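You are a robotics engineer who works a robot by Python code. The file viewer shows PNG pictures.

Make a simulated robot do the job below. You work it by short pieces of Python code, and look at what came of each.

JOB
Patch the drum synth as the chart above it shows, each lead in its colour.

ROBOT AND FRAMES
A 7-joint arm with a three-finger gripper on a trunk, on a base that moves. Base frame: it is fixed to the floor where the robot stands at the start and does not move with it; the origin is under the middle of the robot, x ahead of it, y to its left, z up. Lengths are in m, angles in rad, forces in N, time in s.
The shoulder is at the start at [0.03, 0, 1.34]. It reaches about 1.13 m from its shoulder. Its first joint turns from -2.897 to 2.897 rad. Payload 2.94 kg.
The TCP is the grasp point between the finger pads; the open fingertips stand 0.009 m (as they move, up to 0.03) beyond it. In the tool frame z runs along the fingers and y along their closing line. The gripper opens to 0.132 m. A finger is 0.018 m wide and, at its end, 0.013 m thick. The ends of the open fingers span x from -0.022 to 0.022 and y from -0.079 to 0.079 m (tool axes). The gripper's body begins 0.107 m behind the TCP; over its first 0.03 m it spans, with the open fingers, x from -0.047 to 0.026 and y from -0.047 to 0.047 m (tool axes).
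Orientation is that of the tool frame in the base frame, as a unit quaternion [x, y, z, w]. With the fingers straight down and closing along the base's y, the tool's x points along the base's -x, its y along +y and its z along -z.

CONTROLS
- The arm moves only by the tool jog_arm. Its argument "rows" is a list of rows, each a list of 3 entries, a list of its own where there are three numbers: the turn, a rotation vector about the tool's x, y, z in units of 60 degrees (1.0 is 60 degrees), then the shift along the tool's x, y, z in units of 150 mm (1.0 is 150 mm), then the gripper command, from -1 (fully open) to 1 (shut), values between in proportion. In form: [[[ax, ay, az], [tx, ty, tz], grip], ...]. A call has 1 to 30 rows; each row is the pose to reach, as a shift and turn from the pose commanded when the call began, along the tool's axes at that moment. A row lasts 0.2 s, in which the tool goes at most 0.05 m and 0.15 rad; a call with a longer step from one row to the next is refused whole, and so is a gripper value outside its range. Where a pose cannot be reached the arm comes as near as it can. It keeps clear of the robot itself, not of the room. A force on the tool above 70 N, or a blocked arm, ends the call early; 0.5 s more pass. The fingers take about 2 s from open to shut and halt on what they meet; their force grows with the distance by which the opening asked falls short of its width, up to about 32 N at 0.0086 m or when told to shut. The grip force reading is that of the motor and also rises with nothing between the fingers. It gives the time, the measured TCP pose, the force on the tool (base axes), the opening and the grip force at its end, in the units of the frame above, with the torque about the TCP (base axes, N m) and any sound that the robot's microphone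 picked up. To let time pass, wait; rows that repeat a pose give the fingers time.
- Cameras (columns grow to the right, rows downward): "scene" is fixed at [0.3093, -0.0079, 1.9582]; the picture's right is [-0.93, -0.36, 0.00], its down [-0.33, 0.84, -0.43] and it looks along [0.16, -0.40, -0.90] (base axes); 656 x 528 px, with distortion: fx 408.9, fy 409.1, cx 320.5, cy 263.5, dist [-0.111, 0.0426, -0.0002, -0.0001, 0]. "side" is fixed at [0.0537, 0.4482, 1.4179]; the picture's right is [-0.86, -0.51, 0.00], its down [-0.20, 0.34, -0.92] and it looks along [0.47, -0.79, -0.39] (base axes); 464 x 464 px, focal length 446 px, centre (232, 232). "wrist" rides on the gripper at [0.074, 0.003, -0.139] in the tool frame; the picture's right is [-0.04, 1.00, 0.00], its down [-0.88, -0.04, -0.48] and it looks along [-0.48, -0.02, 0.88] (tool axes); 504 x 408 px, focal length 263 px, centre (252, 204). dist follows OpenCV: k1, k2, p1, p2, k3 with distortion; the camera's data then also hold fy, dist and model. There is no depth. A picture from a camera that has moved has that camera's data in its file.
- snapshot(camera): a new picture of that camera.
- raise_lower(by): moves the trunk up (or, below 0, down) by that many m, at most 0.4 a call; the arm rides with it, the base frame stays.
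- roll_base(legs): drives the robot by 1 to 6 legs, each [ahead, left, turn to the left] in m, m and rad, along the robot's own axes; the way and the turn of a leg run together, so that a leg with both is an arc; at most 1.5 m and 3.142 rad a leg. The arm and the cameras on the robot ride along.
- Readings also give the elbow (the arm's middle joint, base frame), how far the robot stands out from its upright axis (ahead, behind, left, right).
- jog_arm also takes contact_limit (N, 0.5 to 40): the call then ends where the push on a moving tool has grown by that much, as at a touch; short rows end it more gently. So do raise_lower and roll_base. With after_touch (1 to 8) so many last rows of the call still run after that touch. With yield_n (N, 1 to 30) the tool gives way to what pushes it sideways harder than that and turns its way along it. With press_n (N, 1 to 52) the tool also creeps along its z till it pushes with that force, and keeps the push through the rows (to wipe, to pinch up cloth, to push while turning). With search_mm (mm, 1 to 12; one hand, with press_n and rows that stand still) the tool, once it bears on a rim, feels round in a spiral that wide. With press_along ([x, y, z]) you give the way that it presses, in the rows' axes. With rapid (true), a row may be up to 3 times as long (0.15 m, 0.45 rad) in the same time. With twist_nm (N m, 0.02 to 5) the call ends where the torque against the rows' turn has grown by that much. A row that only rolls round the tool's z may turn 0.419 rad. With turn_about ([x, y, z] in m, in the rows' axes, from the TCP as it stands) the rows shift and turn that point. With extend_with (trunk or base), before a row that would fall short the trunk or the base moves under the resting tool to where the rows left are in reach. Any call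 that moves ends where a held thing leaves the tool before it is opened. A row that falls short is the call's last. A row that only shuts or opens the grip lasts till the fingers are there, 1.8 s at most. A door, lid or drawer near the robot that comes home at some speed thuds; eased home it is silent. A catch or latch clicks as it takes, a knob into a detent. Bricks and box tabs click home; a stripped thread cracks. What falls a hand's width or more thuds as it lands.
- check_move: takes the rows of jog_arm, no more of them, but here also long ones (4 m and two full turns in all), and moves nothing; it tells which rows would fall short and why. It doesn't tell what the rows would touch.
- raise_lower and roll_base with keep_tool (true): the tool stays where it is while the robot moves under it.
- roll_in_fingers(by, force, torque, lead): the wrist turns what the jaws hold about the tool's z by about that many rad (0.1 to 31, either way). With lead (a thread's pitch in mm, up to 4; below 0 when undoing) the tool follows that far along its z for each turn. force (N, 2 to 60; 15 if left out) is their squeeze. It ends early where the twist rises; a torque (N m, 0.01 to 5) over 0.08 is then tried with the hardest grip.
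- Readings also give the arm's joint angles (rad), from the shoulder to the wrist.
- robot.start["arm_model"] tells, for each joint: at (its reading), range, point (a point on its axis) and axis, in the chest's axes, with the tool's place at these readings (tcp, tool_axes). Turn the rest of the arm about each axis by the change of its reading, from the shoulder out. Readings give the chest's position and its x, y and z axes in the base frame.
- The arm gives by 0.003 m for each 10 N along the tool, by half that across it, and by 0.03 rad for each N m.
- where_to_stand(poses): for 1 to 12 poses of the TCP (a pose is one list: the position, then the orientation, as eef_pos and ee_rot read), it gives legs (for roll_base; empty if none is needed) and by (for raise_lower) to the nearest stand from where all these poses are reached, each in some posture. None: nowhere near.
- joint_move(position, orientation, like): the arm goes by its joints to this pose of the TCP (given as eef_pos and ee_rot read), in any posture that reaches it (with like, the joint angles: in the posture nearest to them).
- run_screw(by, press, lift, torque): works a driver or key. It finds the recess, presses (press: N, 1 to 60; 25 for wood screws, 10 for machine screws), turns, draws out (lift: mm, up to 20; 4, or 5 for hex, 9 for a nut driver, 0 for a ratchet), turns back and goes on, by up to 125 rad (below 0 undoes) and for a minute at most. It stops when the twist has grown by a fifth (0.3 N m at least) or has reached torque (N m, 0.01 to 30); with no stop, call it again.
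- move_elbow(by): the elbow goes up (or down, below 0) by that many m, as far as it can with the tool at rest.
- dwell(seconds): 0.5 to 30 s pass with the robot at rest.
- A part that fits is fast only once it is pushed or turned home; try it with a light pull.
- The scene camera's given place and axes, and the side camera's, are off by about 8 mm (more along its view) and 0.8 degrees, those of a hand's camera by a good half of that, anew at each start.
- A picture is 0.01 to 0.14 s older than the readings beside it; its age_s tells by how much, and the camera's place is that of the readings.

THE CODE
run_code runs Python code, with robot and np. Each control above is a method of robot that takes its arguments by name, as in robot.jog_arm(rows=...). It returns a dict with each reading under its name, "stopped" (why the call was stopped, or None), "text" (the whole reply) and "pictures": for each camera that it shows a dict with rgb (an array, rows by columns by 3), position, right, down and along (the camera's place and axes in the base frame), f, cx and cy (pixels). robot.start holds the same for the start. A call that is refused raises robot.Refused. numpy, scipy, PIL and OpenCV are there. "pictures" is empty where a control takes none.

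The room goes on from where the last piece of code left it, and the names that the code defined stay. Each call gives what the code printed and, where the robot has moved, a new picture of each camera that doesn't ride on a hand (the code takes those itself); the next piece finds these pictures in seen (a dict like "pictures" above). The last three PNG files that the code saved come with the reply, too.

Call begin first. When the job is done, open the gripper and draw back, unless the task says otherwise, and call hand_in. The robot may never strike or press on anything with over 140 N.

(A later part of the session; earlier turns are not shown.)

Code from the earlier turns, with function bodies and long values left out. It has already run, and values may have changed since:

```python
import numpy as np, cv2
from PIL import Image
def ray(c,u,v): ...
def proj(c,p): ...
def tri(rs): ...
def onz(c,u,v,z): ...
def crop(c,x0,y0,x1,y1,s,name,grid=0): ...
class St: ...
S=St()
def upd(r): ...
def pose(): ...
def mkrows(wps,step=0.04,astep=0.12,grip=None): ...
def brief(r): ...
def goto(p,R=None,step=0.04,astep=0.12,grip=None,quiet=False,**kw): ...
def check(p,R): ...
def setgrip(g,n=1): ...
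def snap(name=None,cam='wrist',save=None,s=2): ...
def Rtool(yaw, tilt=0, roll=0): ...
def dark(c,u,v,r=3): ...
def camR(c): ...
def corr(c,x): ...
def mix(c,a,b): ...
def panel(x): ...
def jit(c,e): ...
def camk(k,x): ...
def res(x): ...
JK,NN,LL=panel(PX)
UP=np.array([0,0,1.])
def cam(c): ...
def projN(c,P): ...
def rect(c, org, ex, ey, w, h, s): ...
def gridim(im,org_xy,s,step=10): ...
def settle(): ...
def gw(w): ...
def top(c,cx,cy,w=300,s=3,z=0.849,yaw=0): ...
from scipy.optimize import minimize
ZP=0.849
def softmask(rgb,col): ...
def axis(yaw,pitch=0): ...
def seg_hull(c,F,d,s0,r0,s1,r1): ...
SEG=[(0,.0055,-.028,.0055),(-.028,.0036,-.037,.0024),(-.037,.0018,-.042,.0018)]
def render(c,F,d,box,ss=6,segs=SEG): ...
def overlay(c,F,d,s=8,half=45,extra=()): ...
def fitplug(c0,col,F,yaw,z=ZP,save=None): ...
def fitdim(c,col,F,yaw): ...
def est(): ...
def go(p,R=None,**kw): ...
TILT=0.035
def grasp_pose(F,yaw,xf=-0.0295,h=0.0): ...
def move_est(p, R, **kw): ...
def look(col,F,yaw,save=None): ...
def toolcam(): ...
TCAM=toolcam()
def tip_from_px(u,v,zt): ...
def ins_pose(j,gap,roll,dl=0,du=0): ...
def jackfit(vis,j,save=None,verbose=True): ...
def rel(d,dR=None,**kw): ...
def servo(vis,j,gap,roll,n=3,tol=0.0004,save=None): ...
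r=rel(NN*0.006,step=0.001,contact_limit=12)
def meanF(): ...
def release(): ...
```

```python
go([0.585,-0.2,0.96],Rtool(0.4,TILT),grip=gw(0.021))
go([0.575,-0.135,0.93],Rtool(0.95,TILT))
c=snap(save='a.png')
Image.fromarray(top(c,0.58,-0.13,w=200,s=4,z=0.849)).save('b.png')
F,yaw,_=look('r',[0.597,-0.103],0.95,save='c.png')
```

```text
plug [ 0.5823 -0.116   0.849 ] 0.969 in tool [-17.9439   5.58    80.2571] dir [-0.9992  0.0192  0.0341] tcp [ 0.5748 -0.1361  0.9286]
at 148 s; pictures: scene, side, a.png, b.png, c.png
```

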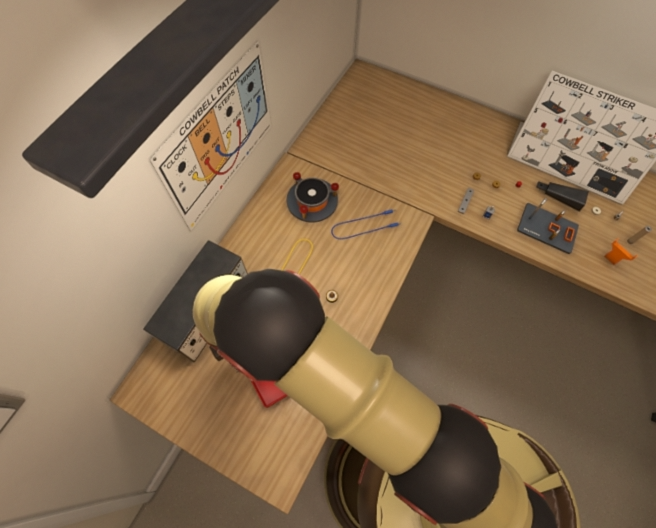

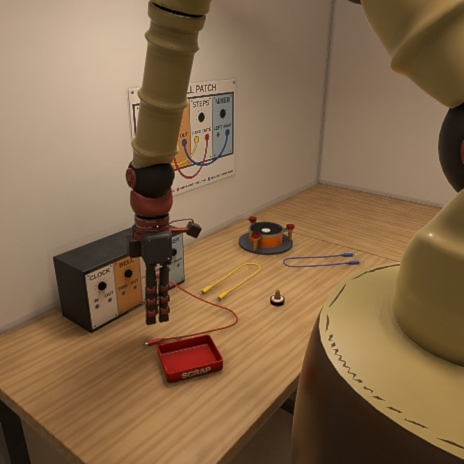

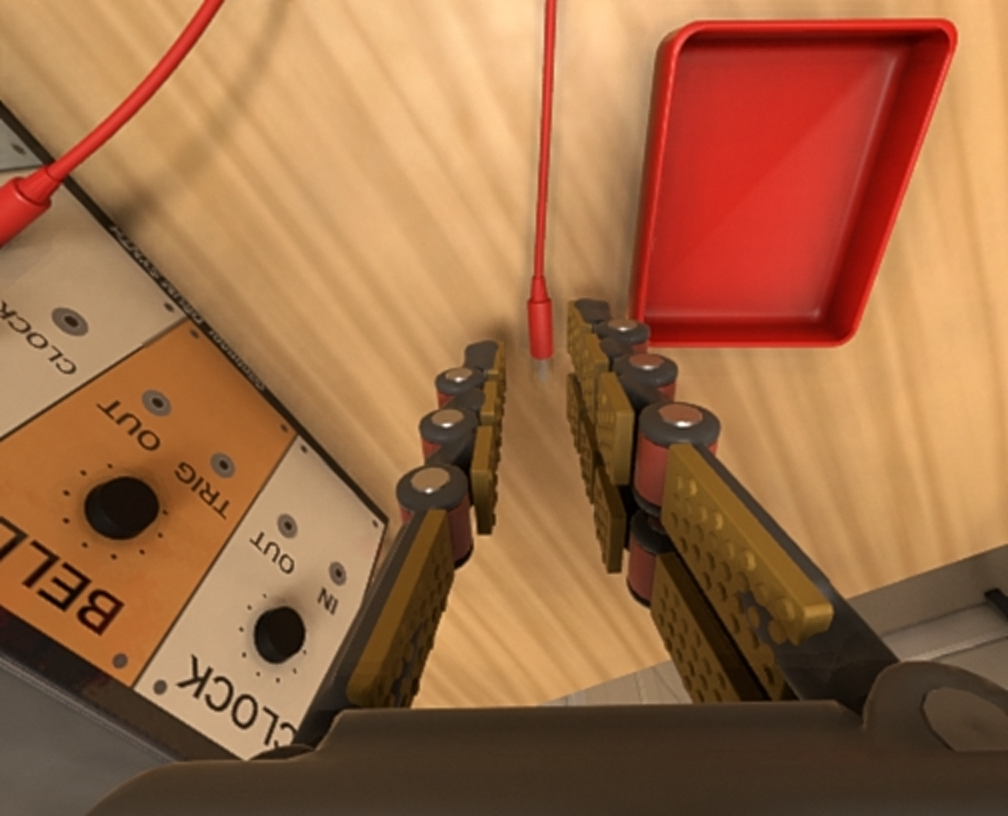

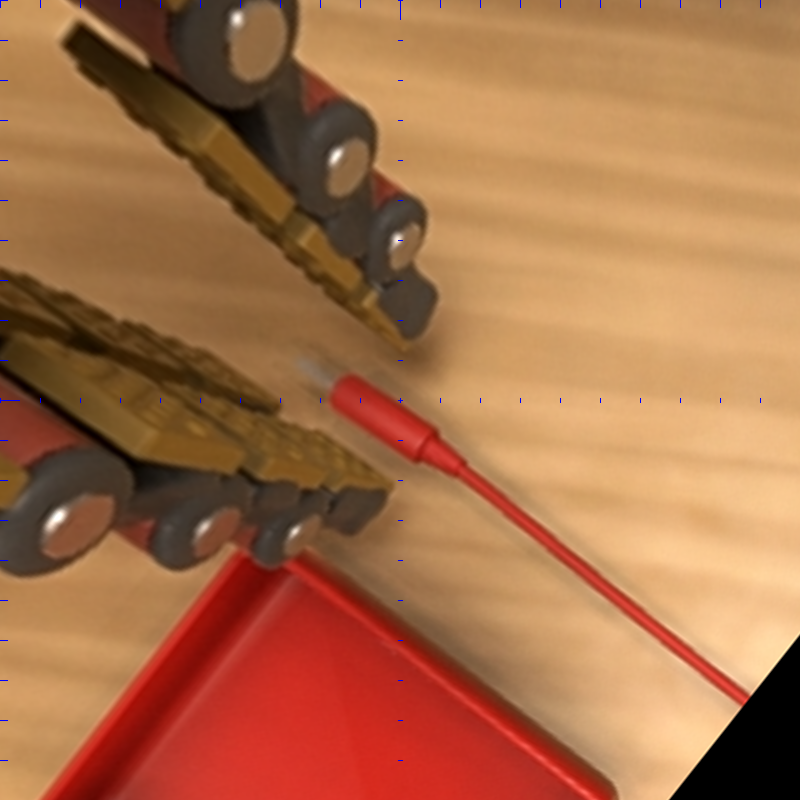

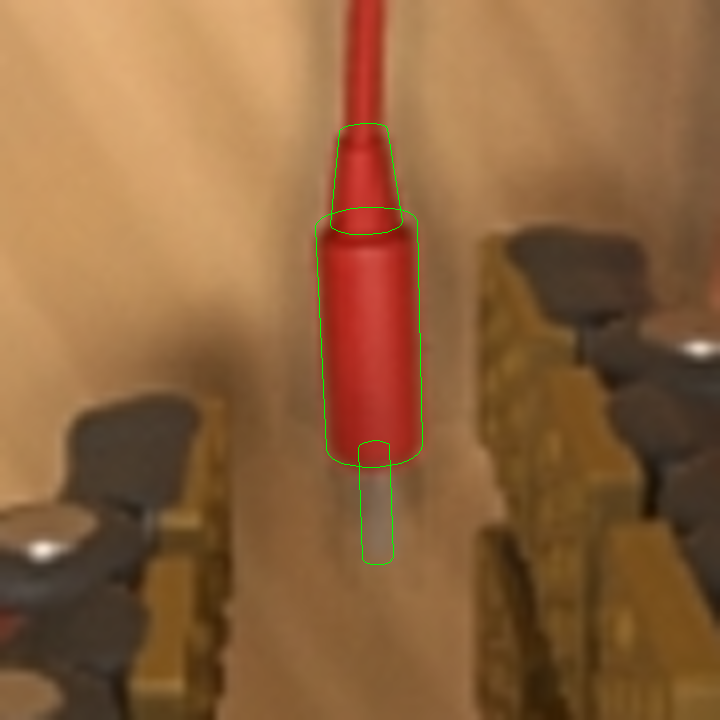

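```python
def pick(col,F,yaw,xf=-0.0275):
    move_est(*grasp_pose(F,yaw,xf,h=0.022));F,yaw,_=look(col,F,yaw)
    move_est(*grasp_pose(F,yaw,xf,h=0.006),step=0.008);F,yaw,ft=look(col,F,yaw)
    for k in range(3):
        r=move_est(*grasp_pose(F,yaw,xf,h=-0.005),step=0.002,contact_limit=4,);F,yaw,ft=look(col,F,yaw,save='b.png')
        if abs(ft[0]-xf)<0.0013 and abs(ft[1])<0.003: break
        move_est(*grasp_pose(F,yaw,xf,h=0.004),step=0.004)
    if pose()[0][2]>0.8725 or not r['stopped']: print('HEIGHT?');return None
    setgrip(1);setgrip(1)
    p,R=pose();go(p+[0,0,0.03],R,step=0.01);brief(S.last)
    return F,yaw
def frontpx(c,col):
    m=softmask(c['rgb'],col)
    prof=m[210:245,265:272].mean(1); hi=np.median(prof[:6]); lo=np.median(prof[-10:]);th=(hi+lo)/2
    i=np.argmax(prof<th); v=210+i-1+(prof[i-1]-th)/(prof[i-1]-prof[i])
    row=m[int(v)-5:int(v)-1,258:280].mean(0);w=np.clip(row-th,0,hi-th)
    return (w*np.arange(258,280)).sum()/w.sum(),v
print(frontpx(S.shots['h0'],'r'),frontpx(S.shots['h1'],'r'))
pick('r',F,yaw)
c=snap('h2',save='a.png');crop(c,225,170,315,280,8,'c.png');print(frontpx(c,'r'))
```

```text
(np.float64(267.9102770311366), np.float64(225.30427053570747)) (np.float64(267.7720881171881), np.float64(224.68755757808685))
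plug [ 0.5817 -0.1176  0.849 ] 0.962 in tool [-24.8938  -0.3063  40.8944] dir [-0.9993 -0.0092  0.0372] tcp [ 0.5666 -0.1393  0.8889]
plug [ 0.5817 -0.1179  0.849 ] 0.965 in tool [-27.4096   0.9042  27.7673] dir [-0.9994  0.003   0.0352] tcp [ 0.5662 -0.1417  0.8758]
t 151.8 pos [ 0.5653 -0.1413  0.8703] F [-0.1, -0.1, 0.4] T [-0.03, 0.03, 0.0] w 0.0211 ff 0.0 stop stopped in row 6: the force on the tool changed by as much as was asked; the commanded pose now lies on the row's line, as far along as the tool got
   > joints allow a turn about the tool's z of: [4.363, -1.571]
   > stopped in row 6: the force on the tool changed by as much as was asked; the commanded pose now lies on the row's line, as far along as the tool got
plug [ 0.5814 -0.1181  0.849 ] 0.966 in tool [-27.7397  -0.3803  22.0585] dir [-0.9994  0.0045  0.0355] tcp [ 0.5648 -0.1412  0.8701]
t 153.2 pos [ 0.5649 -0.1411  0.8705] F [0.2, 1.1, -0.2] T [-0.01, 0.02, -0.02] w 0.0106 ff 27.4 stop None
   > mean force: [0.14, 0.03, 0.1]
   > joints allow a turn about the tool's z of: [4.363, -1.571]
t 153.5 pos [ 0.5649 -0.1411  0.8705] F [0.3, -0.3, 0.0] T [0.02, -0.01, 0.02] w 0.0106 ff 32.1 stop None
   > mean force: [0.66, -0.08, 0.18]
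   > joints allow a turn about the tool's z of: [4.363, -1.571]
t 155.3 pos [ 0.5641 -0.1407  0.8989] F [0.3, 0.8, 0.0] T [0.0, 0.02, 0.0] w 0.0106 ff 31.6 stop None
   > mean force: [0.0, -0.02, 0.35]
(np.float64(267.6282898899482), np.float64(224.29900467395782))
at 155 s; pictures: scene, side, b.png, a.png, c.png
```

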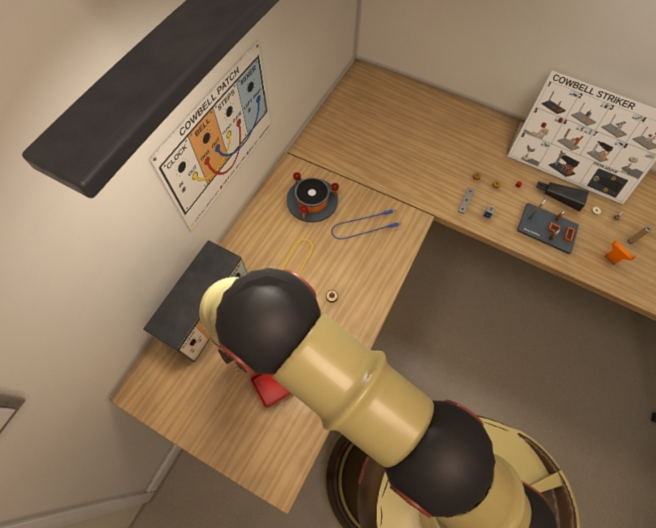

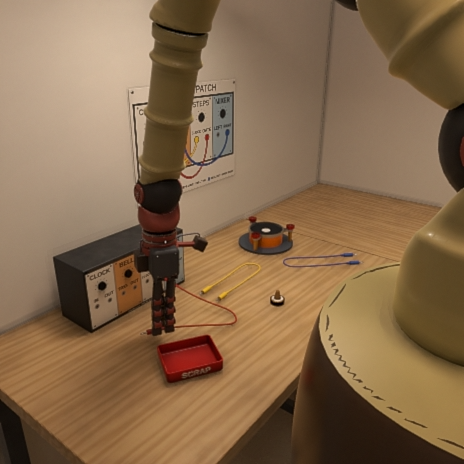

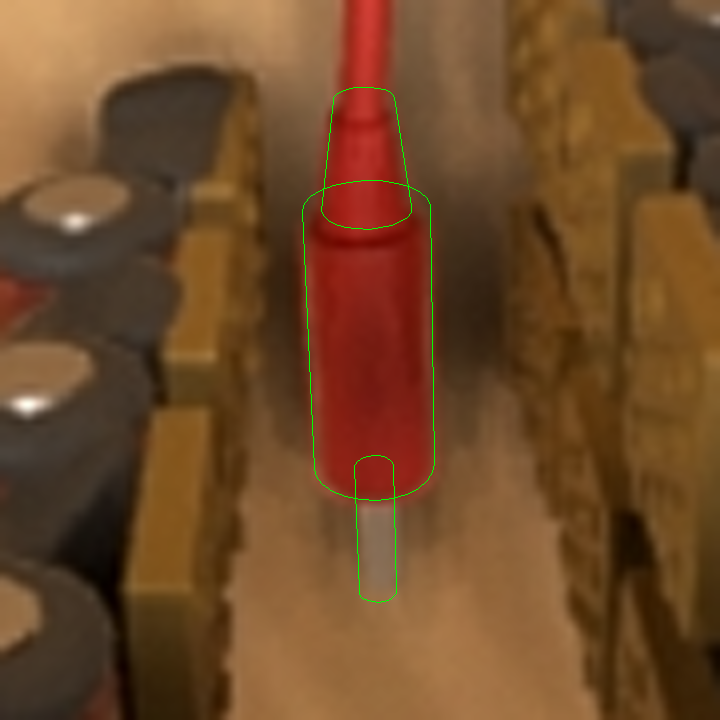

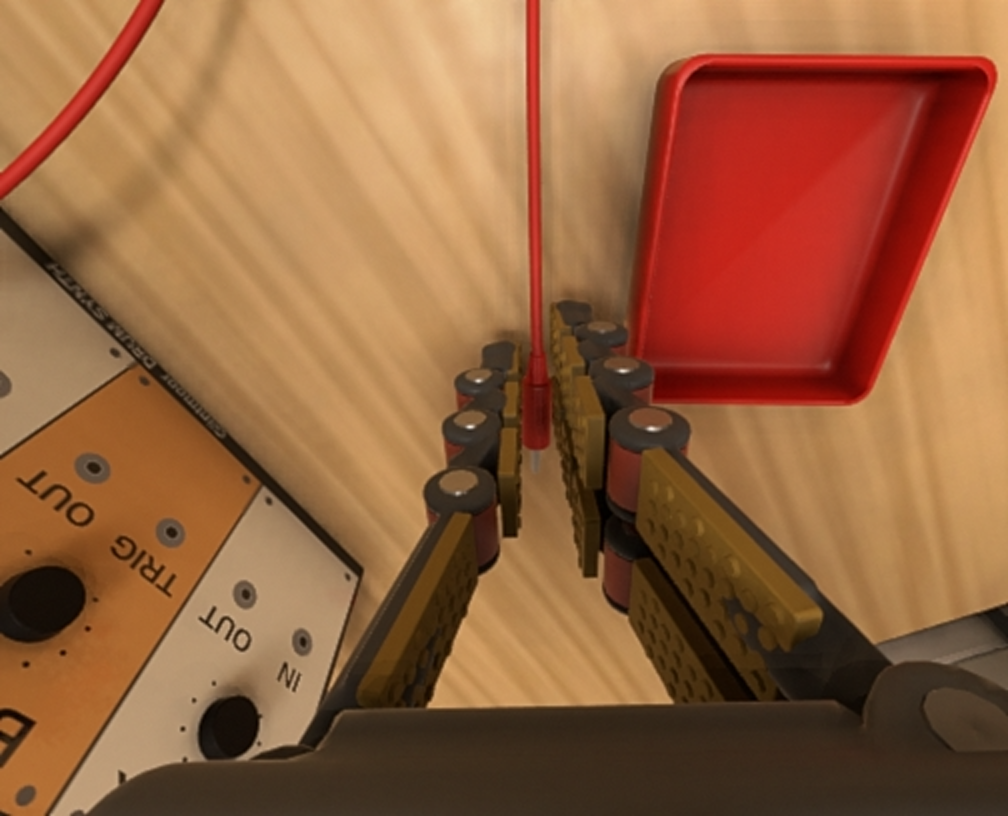

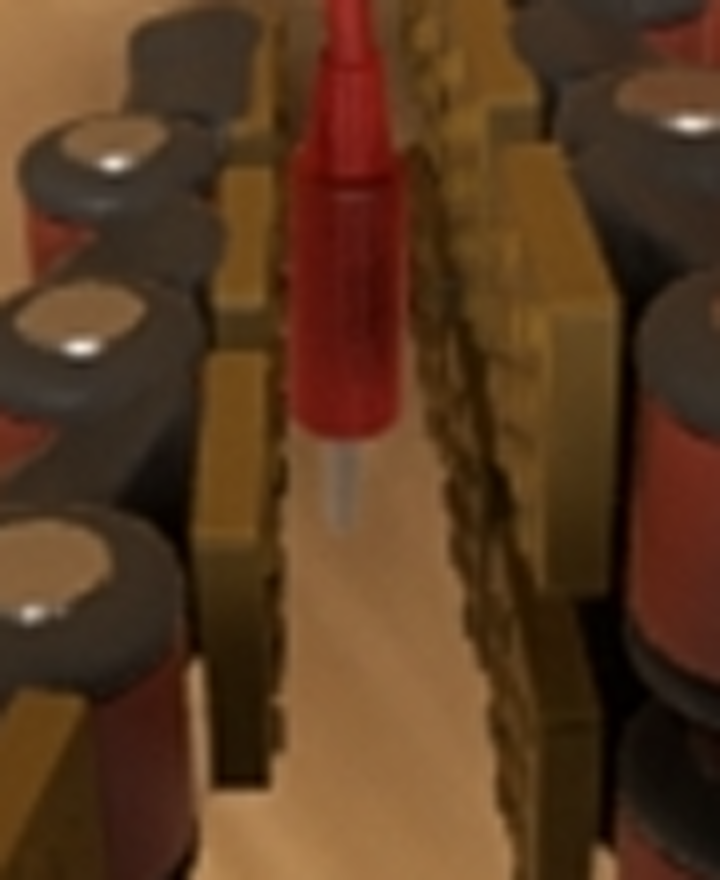

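```python
def set_tip(u,vend,z=0.0242):
    # vend: row of the pin's end in the wrist picture
    o,d=ray(TCAM,u,vend-1.65); S.tip=o+d*(z-o[2])/d[2]+[-0.0014,0,0];print('tip',S.tip*1000)
set_tip(267.4,236.4)
go([0.59,-0.16,0.92],Rtool(0.4,TILT),step=0.015,astep=0.08)
move_est(*ins_pose(3,0.025,0.0),step=0.015,astep=0.08);brief(S.last);print(S.last['joint angles'])
jackfit([1,3,7,8],3,save='a.png')
```

```text
tip [-43.7684   0.2621  24.2   ]
t 160.2 pos [ 0.6299 -0.1673  0.9195] F [0.2, -0.1, -0.1] T [0.01, -0.04, -0.01] w 0.0106 ff 31.7 stop None
   > mean force: [0.32, 0.05, -0.04]
[0.272, 0.84, 0.302, 1.546, 0.005, 0.408, -0.154]
gap,left,up mm [26.9524 -0.4703 -0.091 ] dir l,u [0.0134 0.0048] cost 106.4 corr [-1.9292  0.4026  0.5439]
at 160 s; pictures: scene, side, a.png
```

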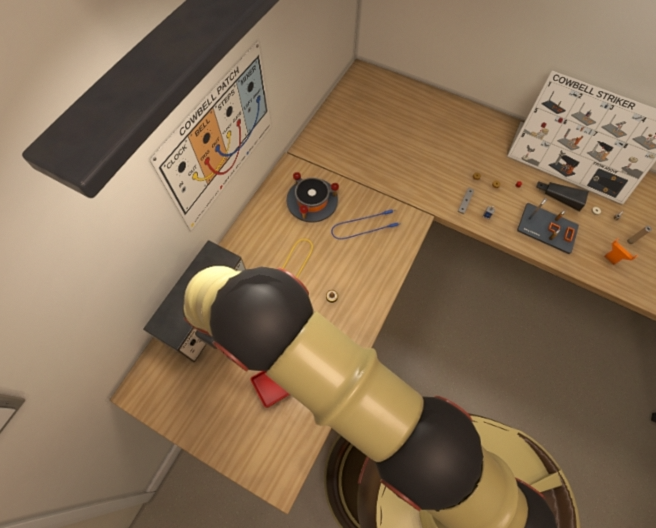

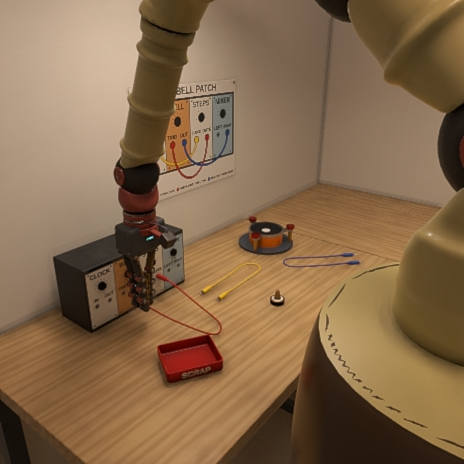

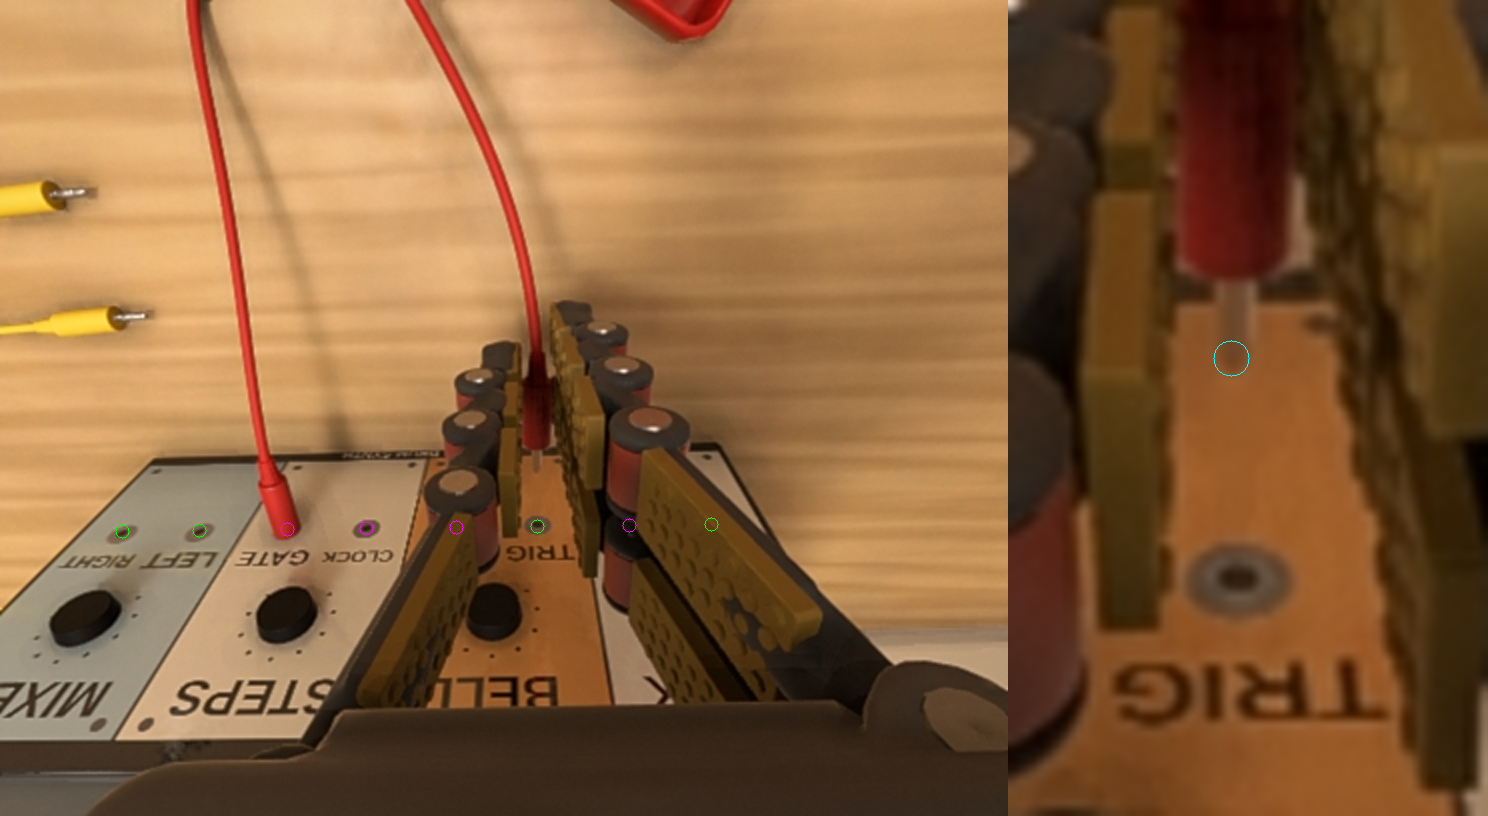

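```python
def approach(vis,j,roll,save='a.png'):
    o=servo(vis,j,0.005,roll,n=3,tol=0.0005,save='b.png')
    r=rel(NN*(o[0]+0.005)-LL*o[1]-UP*o[2],step=0.001,contact_limit=3,quiet=True) if False else rel(NN*(o[0]+0.005)-LL*o[1]-UP*o[2],step=0.001,contact_limit=3)
    print('F',meanF())
    return jackfit([k for k in vis if k!=j],j,save=save)
approach([3,5,7,8],3,0.0)
```

```text
gap,left,up mm [25.6587 -0.2958 -0.1652] dir l,u [0.0033 0.005 ] cost 0.3 corr [-0.5824  0.8091  0.4614]
gap,left,up mm [ 3.9062 -0.0858 -0.7968] dir l,u [ 0.0028 -0.0018] cost 0.3 corr [-0.7134 -0.1644  0.2142]
gap,left,up mm [5.5152 0.3648 0.6075] dir l,u [ 0.0035 -0.0022] cost 0.4 corr [-0.9276  0.0477 -0.3843]
gap,left,up mm [ 4.4728 -0.123  -0.329 ] dir l,u [ 0.0037 -0.0008] cost 0.4 corr [-0.2936 -0.45   -0.0295]
t 166.7 pos [ 0.6565 -0.17    0.9217] F [-0.5, 0.7, 0.6] T [-0.04, -0.06, 0.0] w 0.0106 ff 31.8 stop stopped in row 9: the force on the tool changed by as much as was asked; the commanded pose now lies on the row's line, as far along as the tool got
   > joints allow a turn about the tool's z of: [3.142, -2.793]
   > stopped in row 9: the force on the tool changed by as much as was asked; the commanded pose now lies on the row's line, as far along as the tool got
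F [-0.1216  0.0048  0.99  ]
gap,left,up mm [-0.8464 -0.0831  0.6724] dir l,u [0.0029 0.0006] cost 0.2 corr [-0.2933  0.1195 -0.216 ]
at 168 s; pictures: scene, side, b.png, a.png
```

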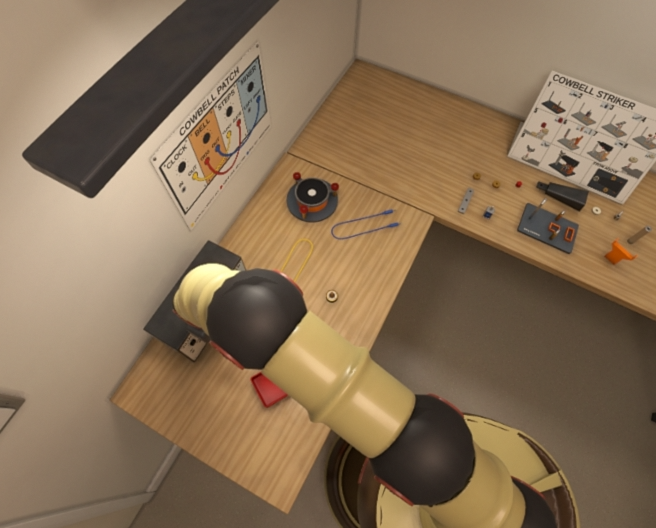

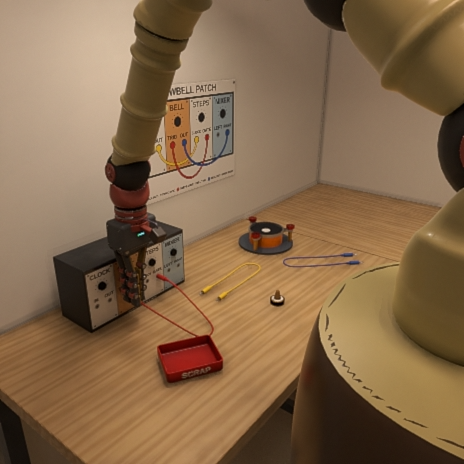

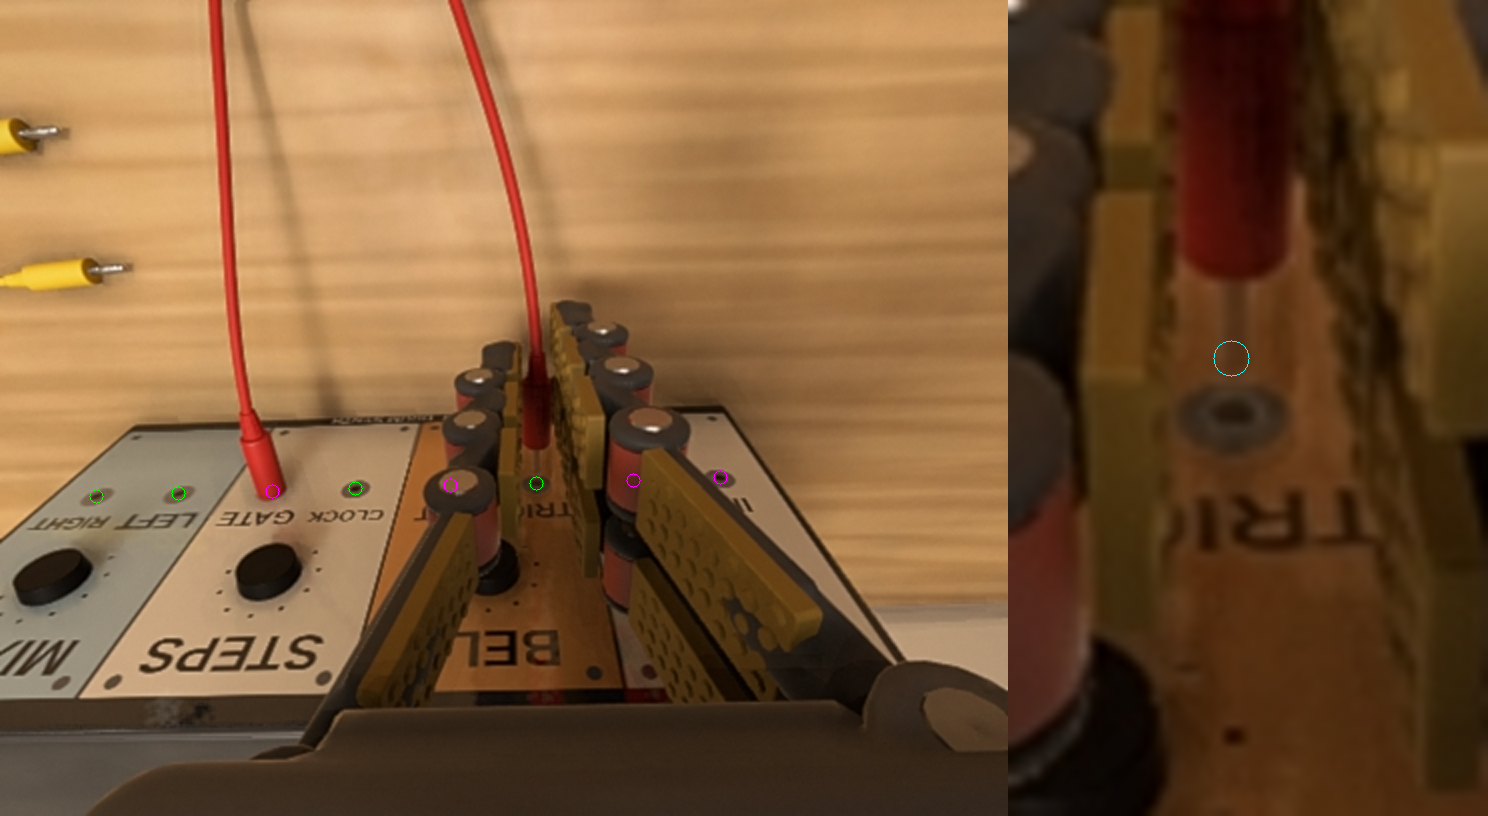

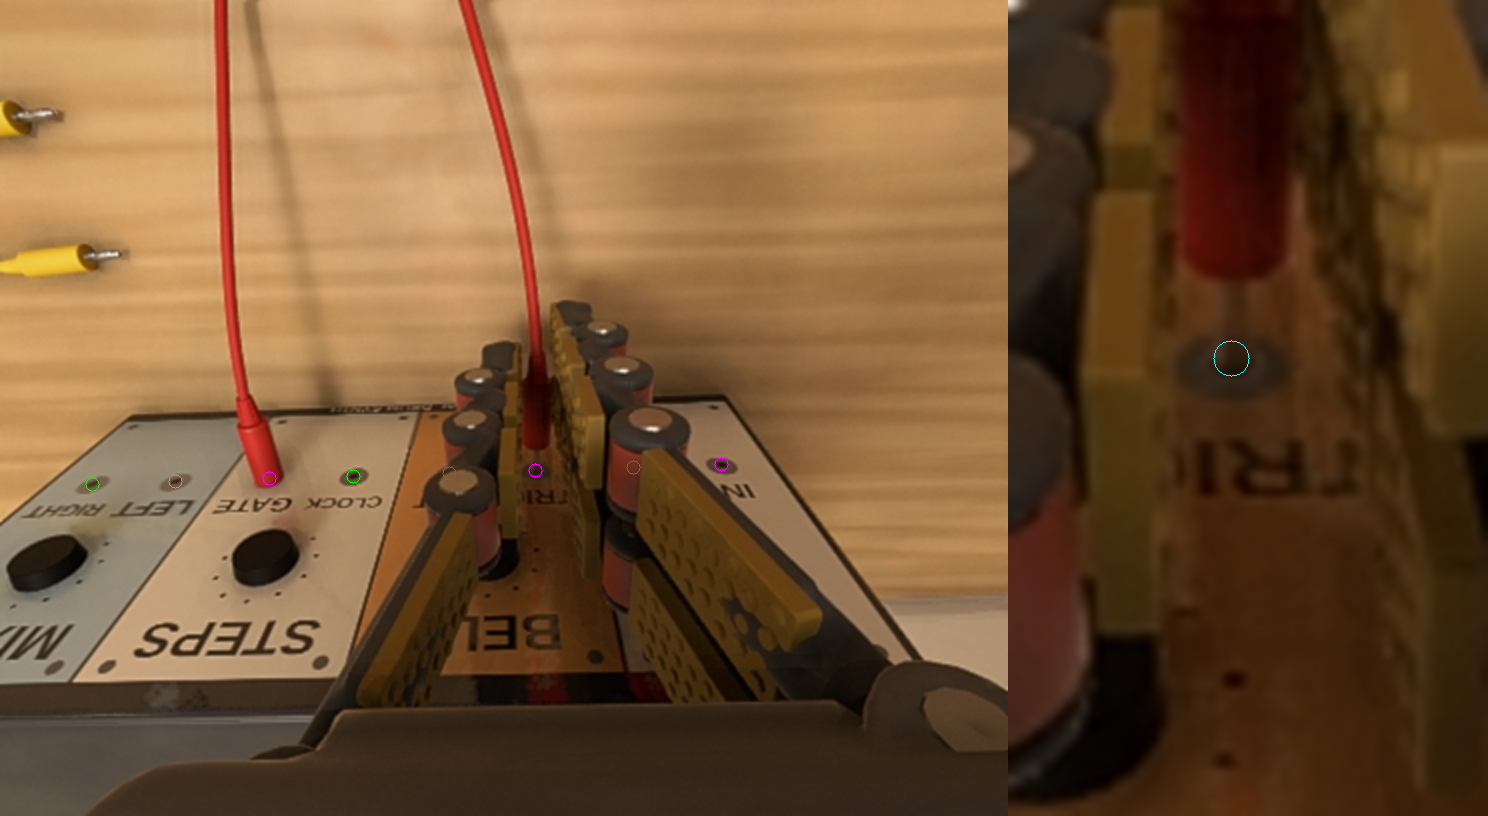

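```python
def push(vis,j):
    f=meanF();snapped=False
    for i in range(12):
        lat=np.clip(f[1:]*0.00022,-0.0008,0.0008)
        r=rel(NN*0.003+LL*lat[0]+UP*lat[1],step=0.001,contact_limit=10)
        snapped|=('snap' in r['text']) or ('snap' in S.last['text'])
        f=meanF();o=jackfit(vis,j,verbose=False,save='a.png');print('F',f,'gap,l,u',o*1000,'snap',snapped)
        if snapped and f[0]<-7: return True
        if o[0]>-0.003 and f[0]<-6.5: print('stuck at mouth');return False
        if f[0]<-20: print('high force');return snapped
    return snapped
def pulltest(vis,j):
    f=meanF()
    for i in range(10):
        lat=np.clip(f[1:]*0.00012,-0.0005,0.0005)
        rel(-NN*(0.002 if f[0]<-7 else 0.001)+LL*lat[0]+UP*lat[1],step=0.001);f=meanF();o=jackfit(vis,j,verbose=False);print('pull F',f,'gap',round(o[0]*1000,2))
        if f[0]>1.2 or o[0]>-0.012: break
    return o[0]
ok=push([1,5,7,8],3)
```

```text
F [-3.2167 -0.7079  1.95  ] gap,l,u [-3.5215 -0.1479  0.3127] snap False
F [-2.5236 -1.6486 -2.11  ] gap,l,u [-6.559  -0.0869  0.8212] snap False
F [-5.7486 -0.372   0.81  ] gap,l,u [-7.4941 -0.14    0.8399] snap False
F [-9.422   0.3039  1.19  ] gap,l,u [-8.4106 -0.1845 -0.2895] snap False
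F [-13.7847  -1.627    2.08  ] gap,l,u [-9.5685 -0.1497 -0.5879] snap False
F [-12.0159   0.5715  -0.7   ] gap,l,u [-13.2897  -0.2629  -0.3203] snap True
at 183 s; pictures: scene, side, a.png
```

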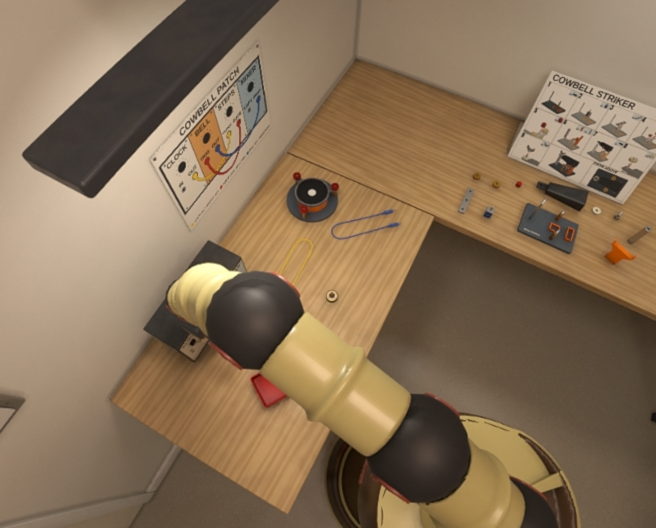

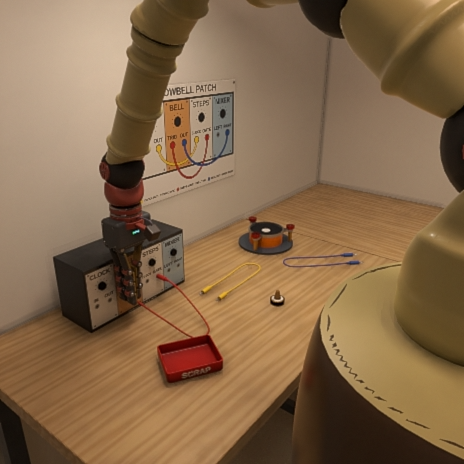

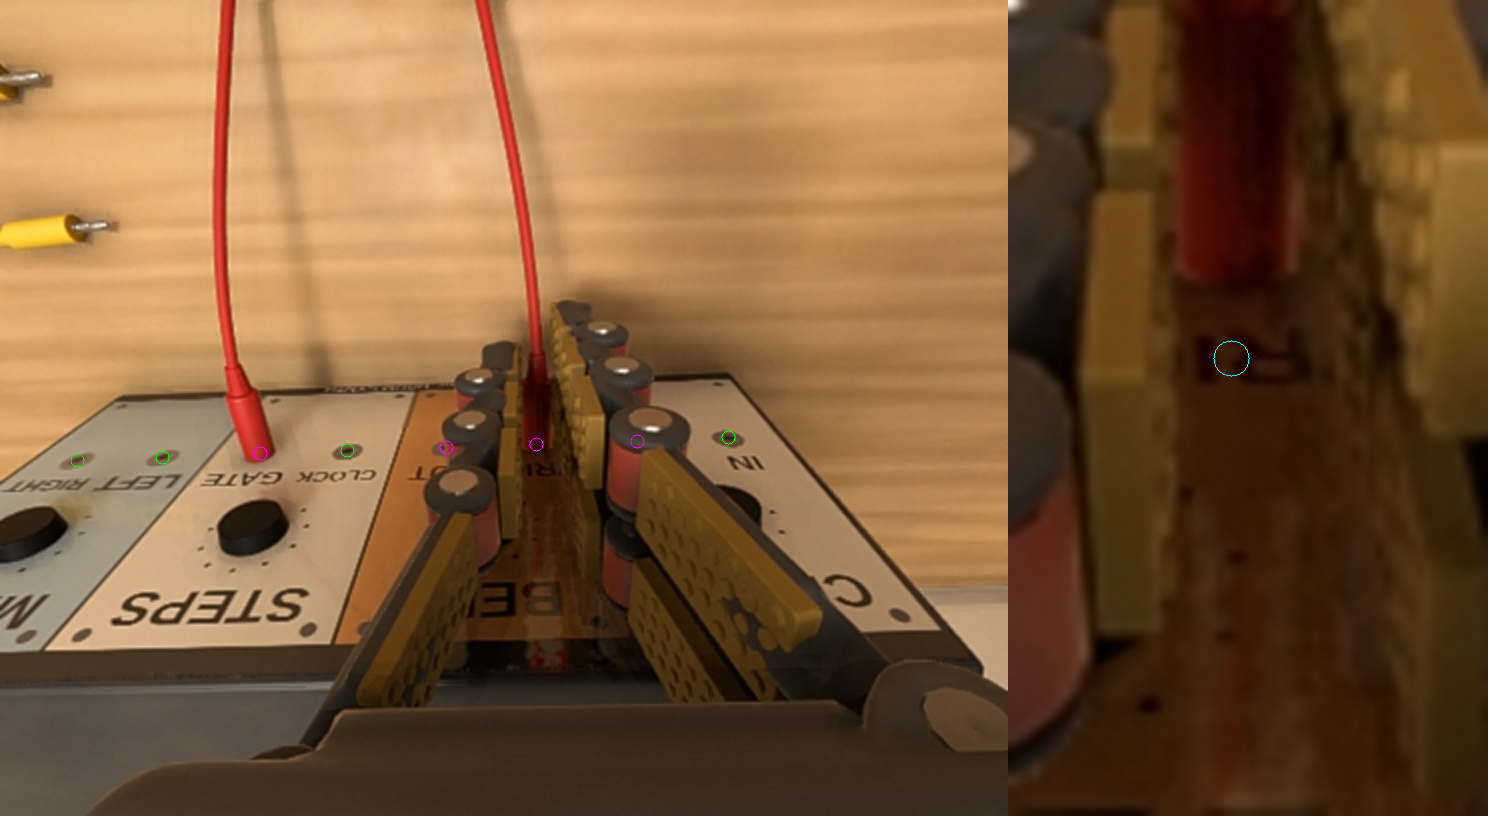

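```python
g=pulltest([1,5,7,8],3)
release()
snap(save='c.png')
go([0.60,-0.22,0.975],Rtool(0.2,TILT),grip=gw(0.021))
go([0.595,-0.36,0.96],Rtool(1.515,TILT))
go([0.598,-0.375,0.92],Rtool(1.515,TILT))
c=snap(save='a.png')
F,yaw,_=look('y',[0.601,-0.343],1.515,save='b.png')
```

```text
pull F [-6.8427 -0.3285 -2.37  ] gap -13.37
pull F [-4.5388 -0.8544 -1.33  ] gap -13.39
pull F [-4.4833  1.8235  0.62  ] gap -13.34
pull F [-1.8015  1.6577 -0.62  ] gap -13.26
pull F [ 0.3316  0.8078 -2.74  ] gap -13.31
pull F [ 3.94    2.8855 -2.47  ] gap -13.27
t 196.7 pos [ 0.6692 -0.1721  0.9224] F [-0.7, -0.1, 0.7] T [0.0, 0.0, 0.0] w 0.0177 ff 0.1 stop None
   > mean force: [0.48, -0.16, -0.35]
   > joints allow a turn about the tool's z of: [3.142, -2.793]
plug [ 0.6006 -0.3463  0.849 ] 1.533 in tool [-25.501   -0.3687  72.5633] dir [-0.9992  0.0189  0.0351] tcp [ 0.5988 -0.3743  0.9206]
at 207 s; pictures: scene, side, c.png, a.png, b.png
```

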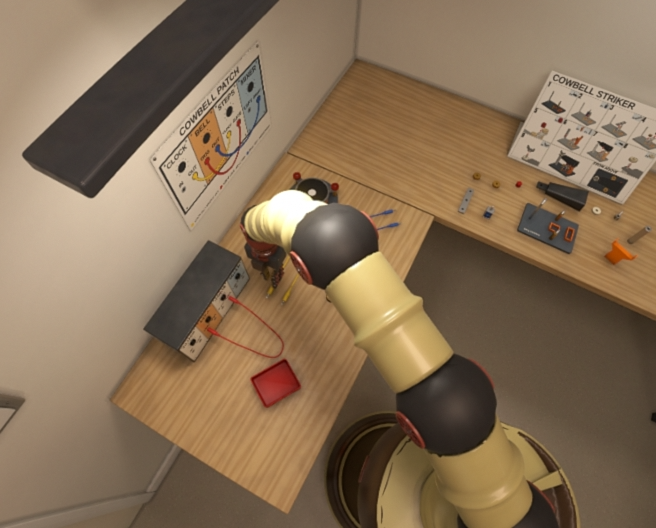

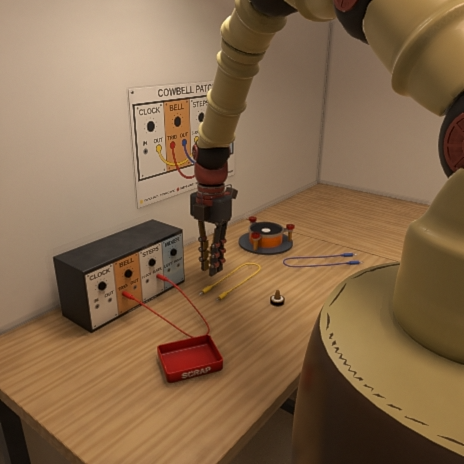

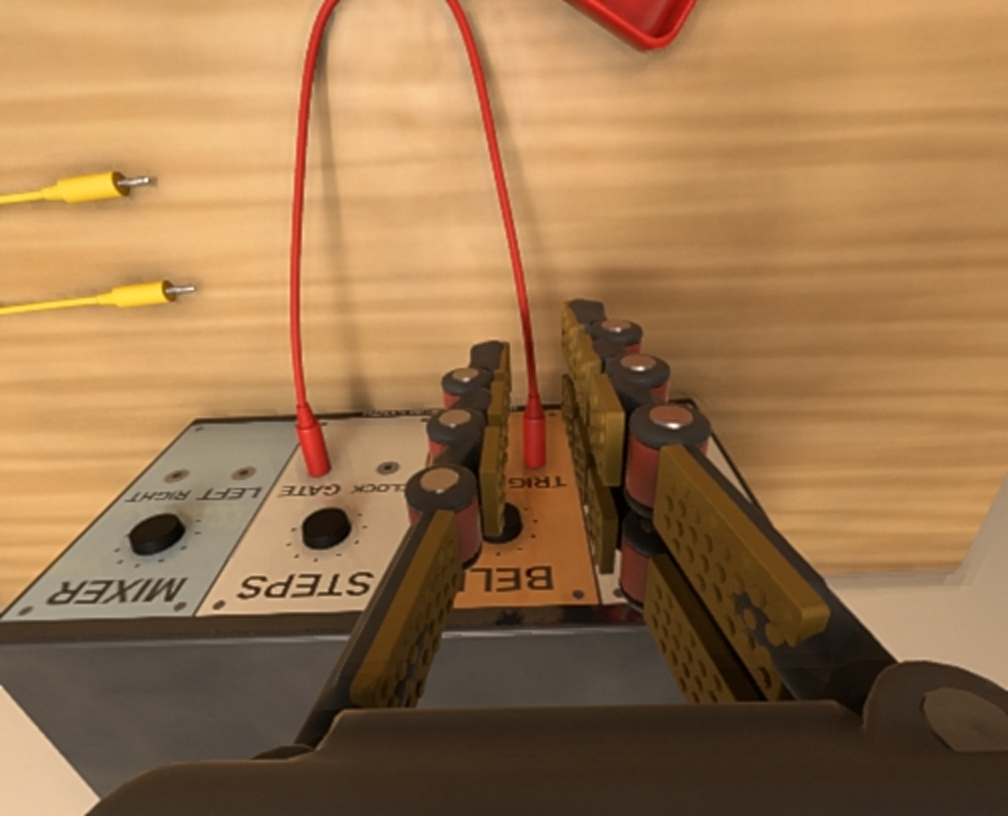

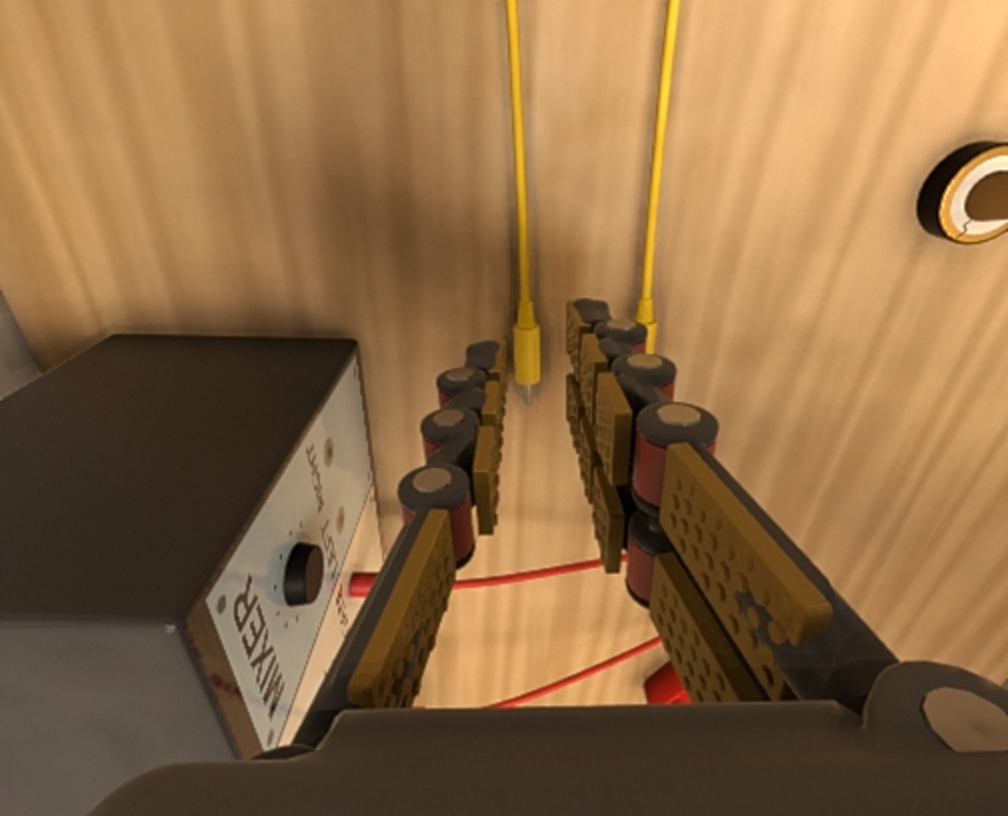

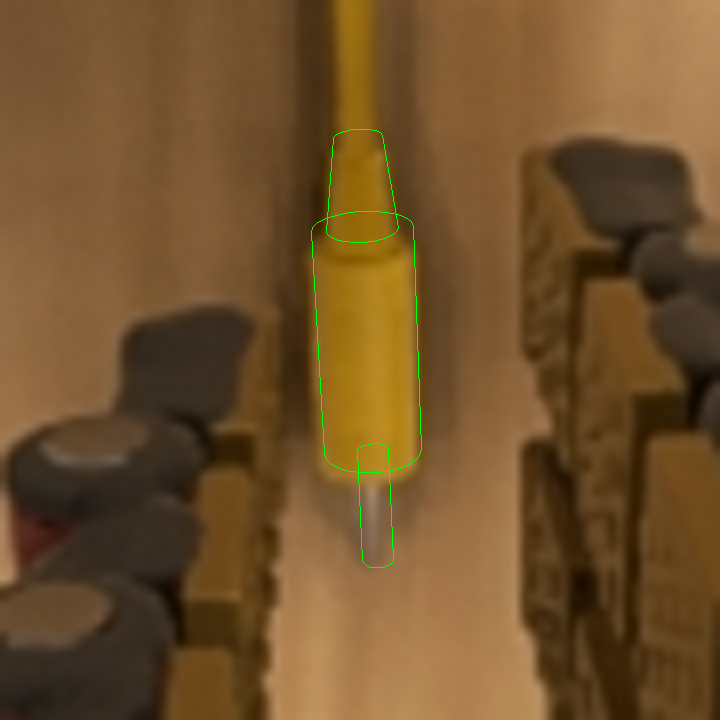

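```python
def softmask(rgb,col):
    a=rgb.astype(np.float32)+1;R,Gc,B=a[...,0],a[...,1],a[...,2]
    if col=='r': return np.clip((0.68-Gc/R)/0.4,0,1)
    if col=='y': return np.clip(((Gc-B)/(Gc+B)-0.36)/0.3,0,1)*np.clip((Gc-40)/30,0,1)
    if col=='b': return np.clip((B/(R+B)-0.35)/0.3,0,1)
SEG[:]=[(0,.0053,-.0245,.0053),(-.0245,.0037,-.0345,.0024),(-.0345,.0018,-.042,.0018)]
F,yaw,_=look('y',F,yaw,save='b.png')
print(fitplug(S.shots['touch11'],'r',[0.6891,0.0163],0.9,save='a.png'))
```

```text
plug [ 0.6006 -0.347   0.849 ] 1.534 in tool [-24.817   -0.4355  72.5391] dir [-0.9992  0.0202  0.0351] tcp [ 0.5988 -0.3743  0.9206]
(array([0.6888, 0.016 , 0.849 ]), np.float64(0.9042426954458865))
at 207 s; pictures: b.png, a.png
```

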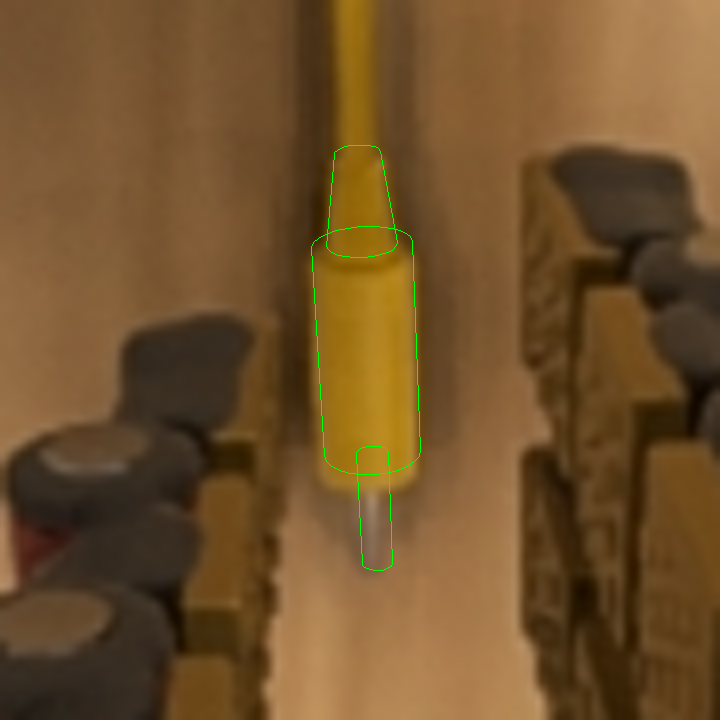

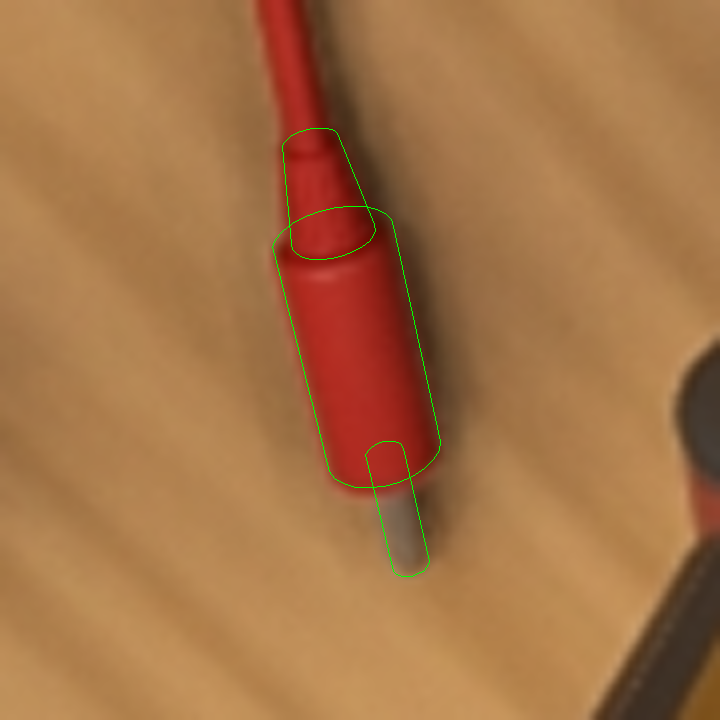

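```python
SEG[:]=[(0,.0054,-.0255,.0054),(-.0255,.0037,-.0355,.0024),(-.0355,.0018,-.06,.0018)]
def fitplug(c0,col,F,yaw,z=ZP,save=None):
    c=cam(c0);m=softmask(c['rgb'],col);F=np.array([F[0],F[1],z])
    uv=np.array([proj(c,F+axis(yaw)*s) for s in(0.0,-0.042)])
    box=(max(0,int(uv[:,0].min()-25)),max(0,int(uv[:,1].min()-25)),min(504,int(uv[:,0].max()+25)),min(408,int(uv[:,1].max()+25)))
    mm=m[box[1]:box[3],box[0]:box[2]];W=[1.0]
    def mk(x):
        d=axis(yaw+x[2]*0.05);return F-axis(yaw)*0.014+np.array([x[0],x[1],0])*0.001+d*0.014,d
    def cost(x):
        return (W[0]*(render(c,*mk(x),box)-mm)**2).sum()
    best=min([np.array([a,b,0.]) for a in range(-6,7,3) for b in range(-6,7,3)],key=cost)
    for k in (2.,1.,0.5):
        best=minimize(cost,best,method='Nelder-Mead',options=dict(initial_simplex=np.r_[[best],best+np.eye(3)*k],xatol=0.03,fatol=0.02)).x
        W[0]=render(c,*mk(best),box,segs=[(.004,.008,-.038,.008)])
    Ff,d=mk(best)
    if save: Image.fromarray(overlay(c,Ff,d)).save(save)
    return Ff,yaw+best[2]*0.05
F,yaw,_=look('y',F,yaw,save='c.png')
print(fitplug(S.shots['touch11'],'r',[0.6891,0.0163],0.9,save='a.png'))
```

```text
plug [ 0.6006 -0.3462  0.849 ] 1.535 in tool [-25.6809  -0.3916  72.5695] dir [-0.9991  0.0208  0.0351] tcp [ 0.5988 -0.3743  0.9206]
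(array([0.6892, 0.0165, 0.849 ]), np.float64(0.9061968458967153))
at 207 s; pictures: c.png, a.png
```

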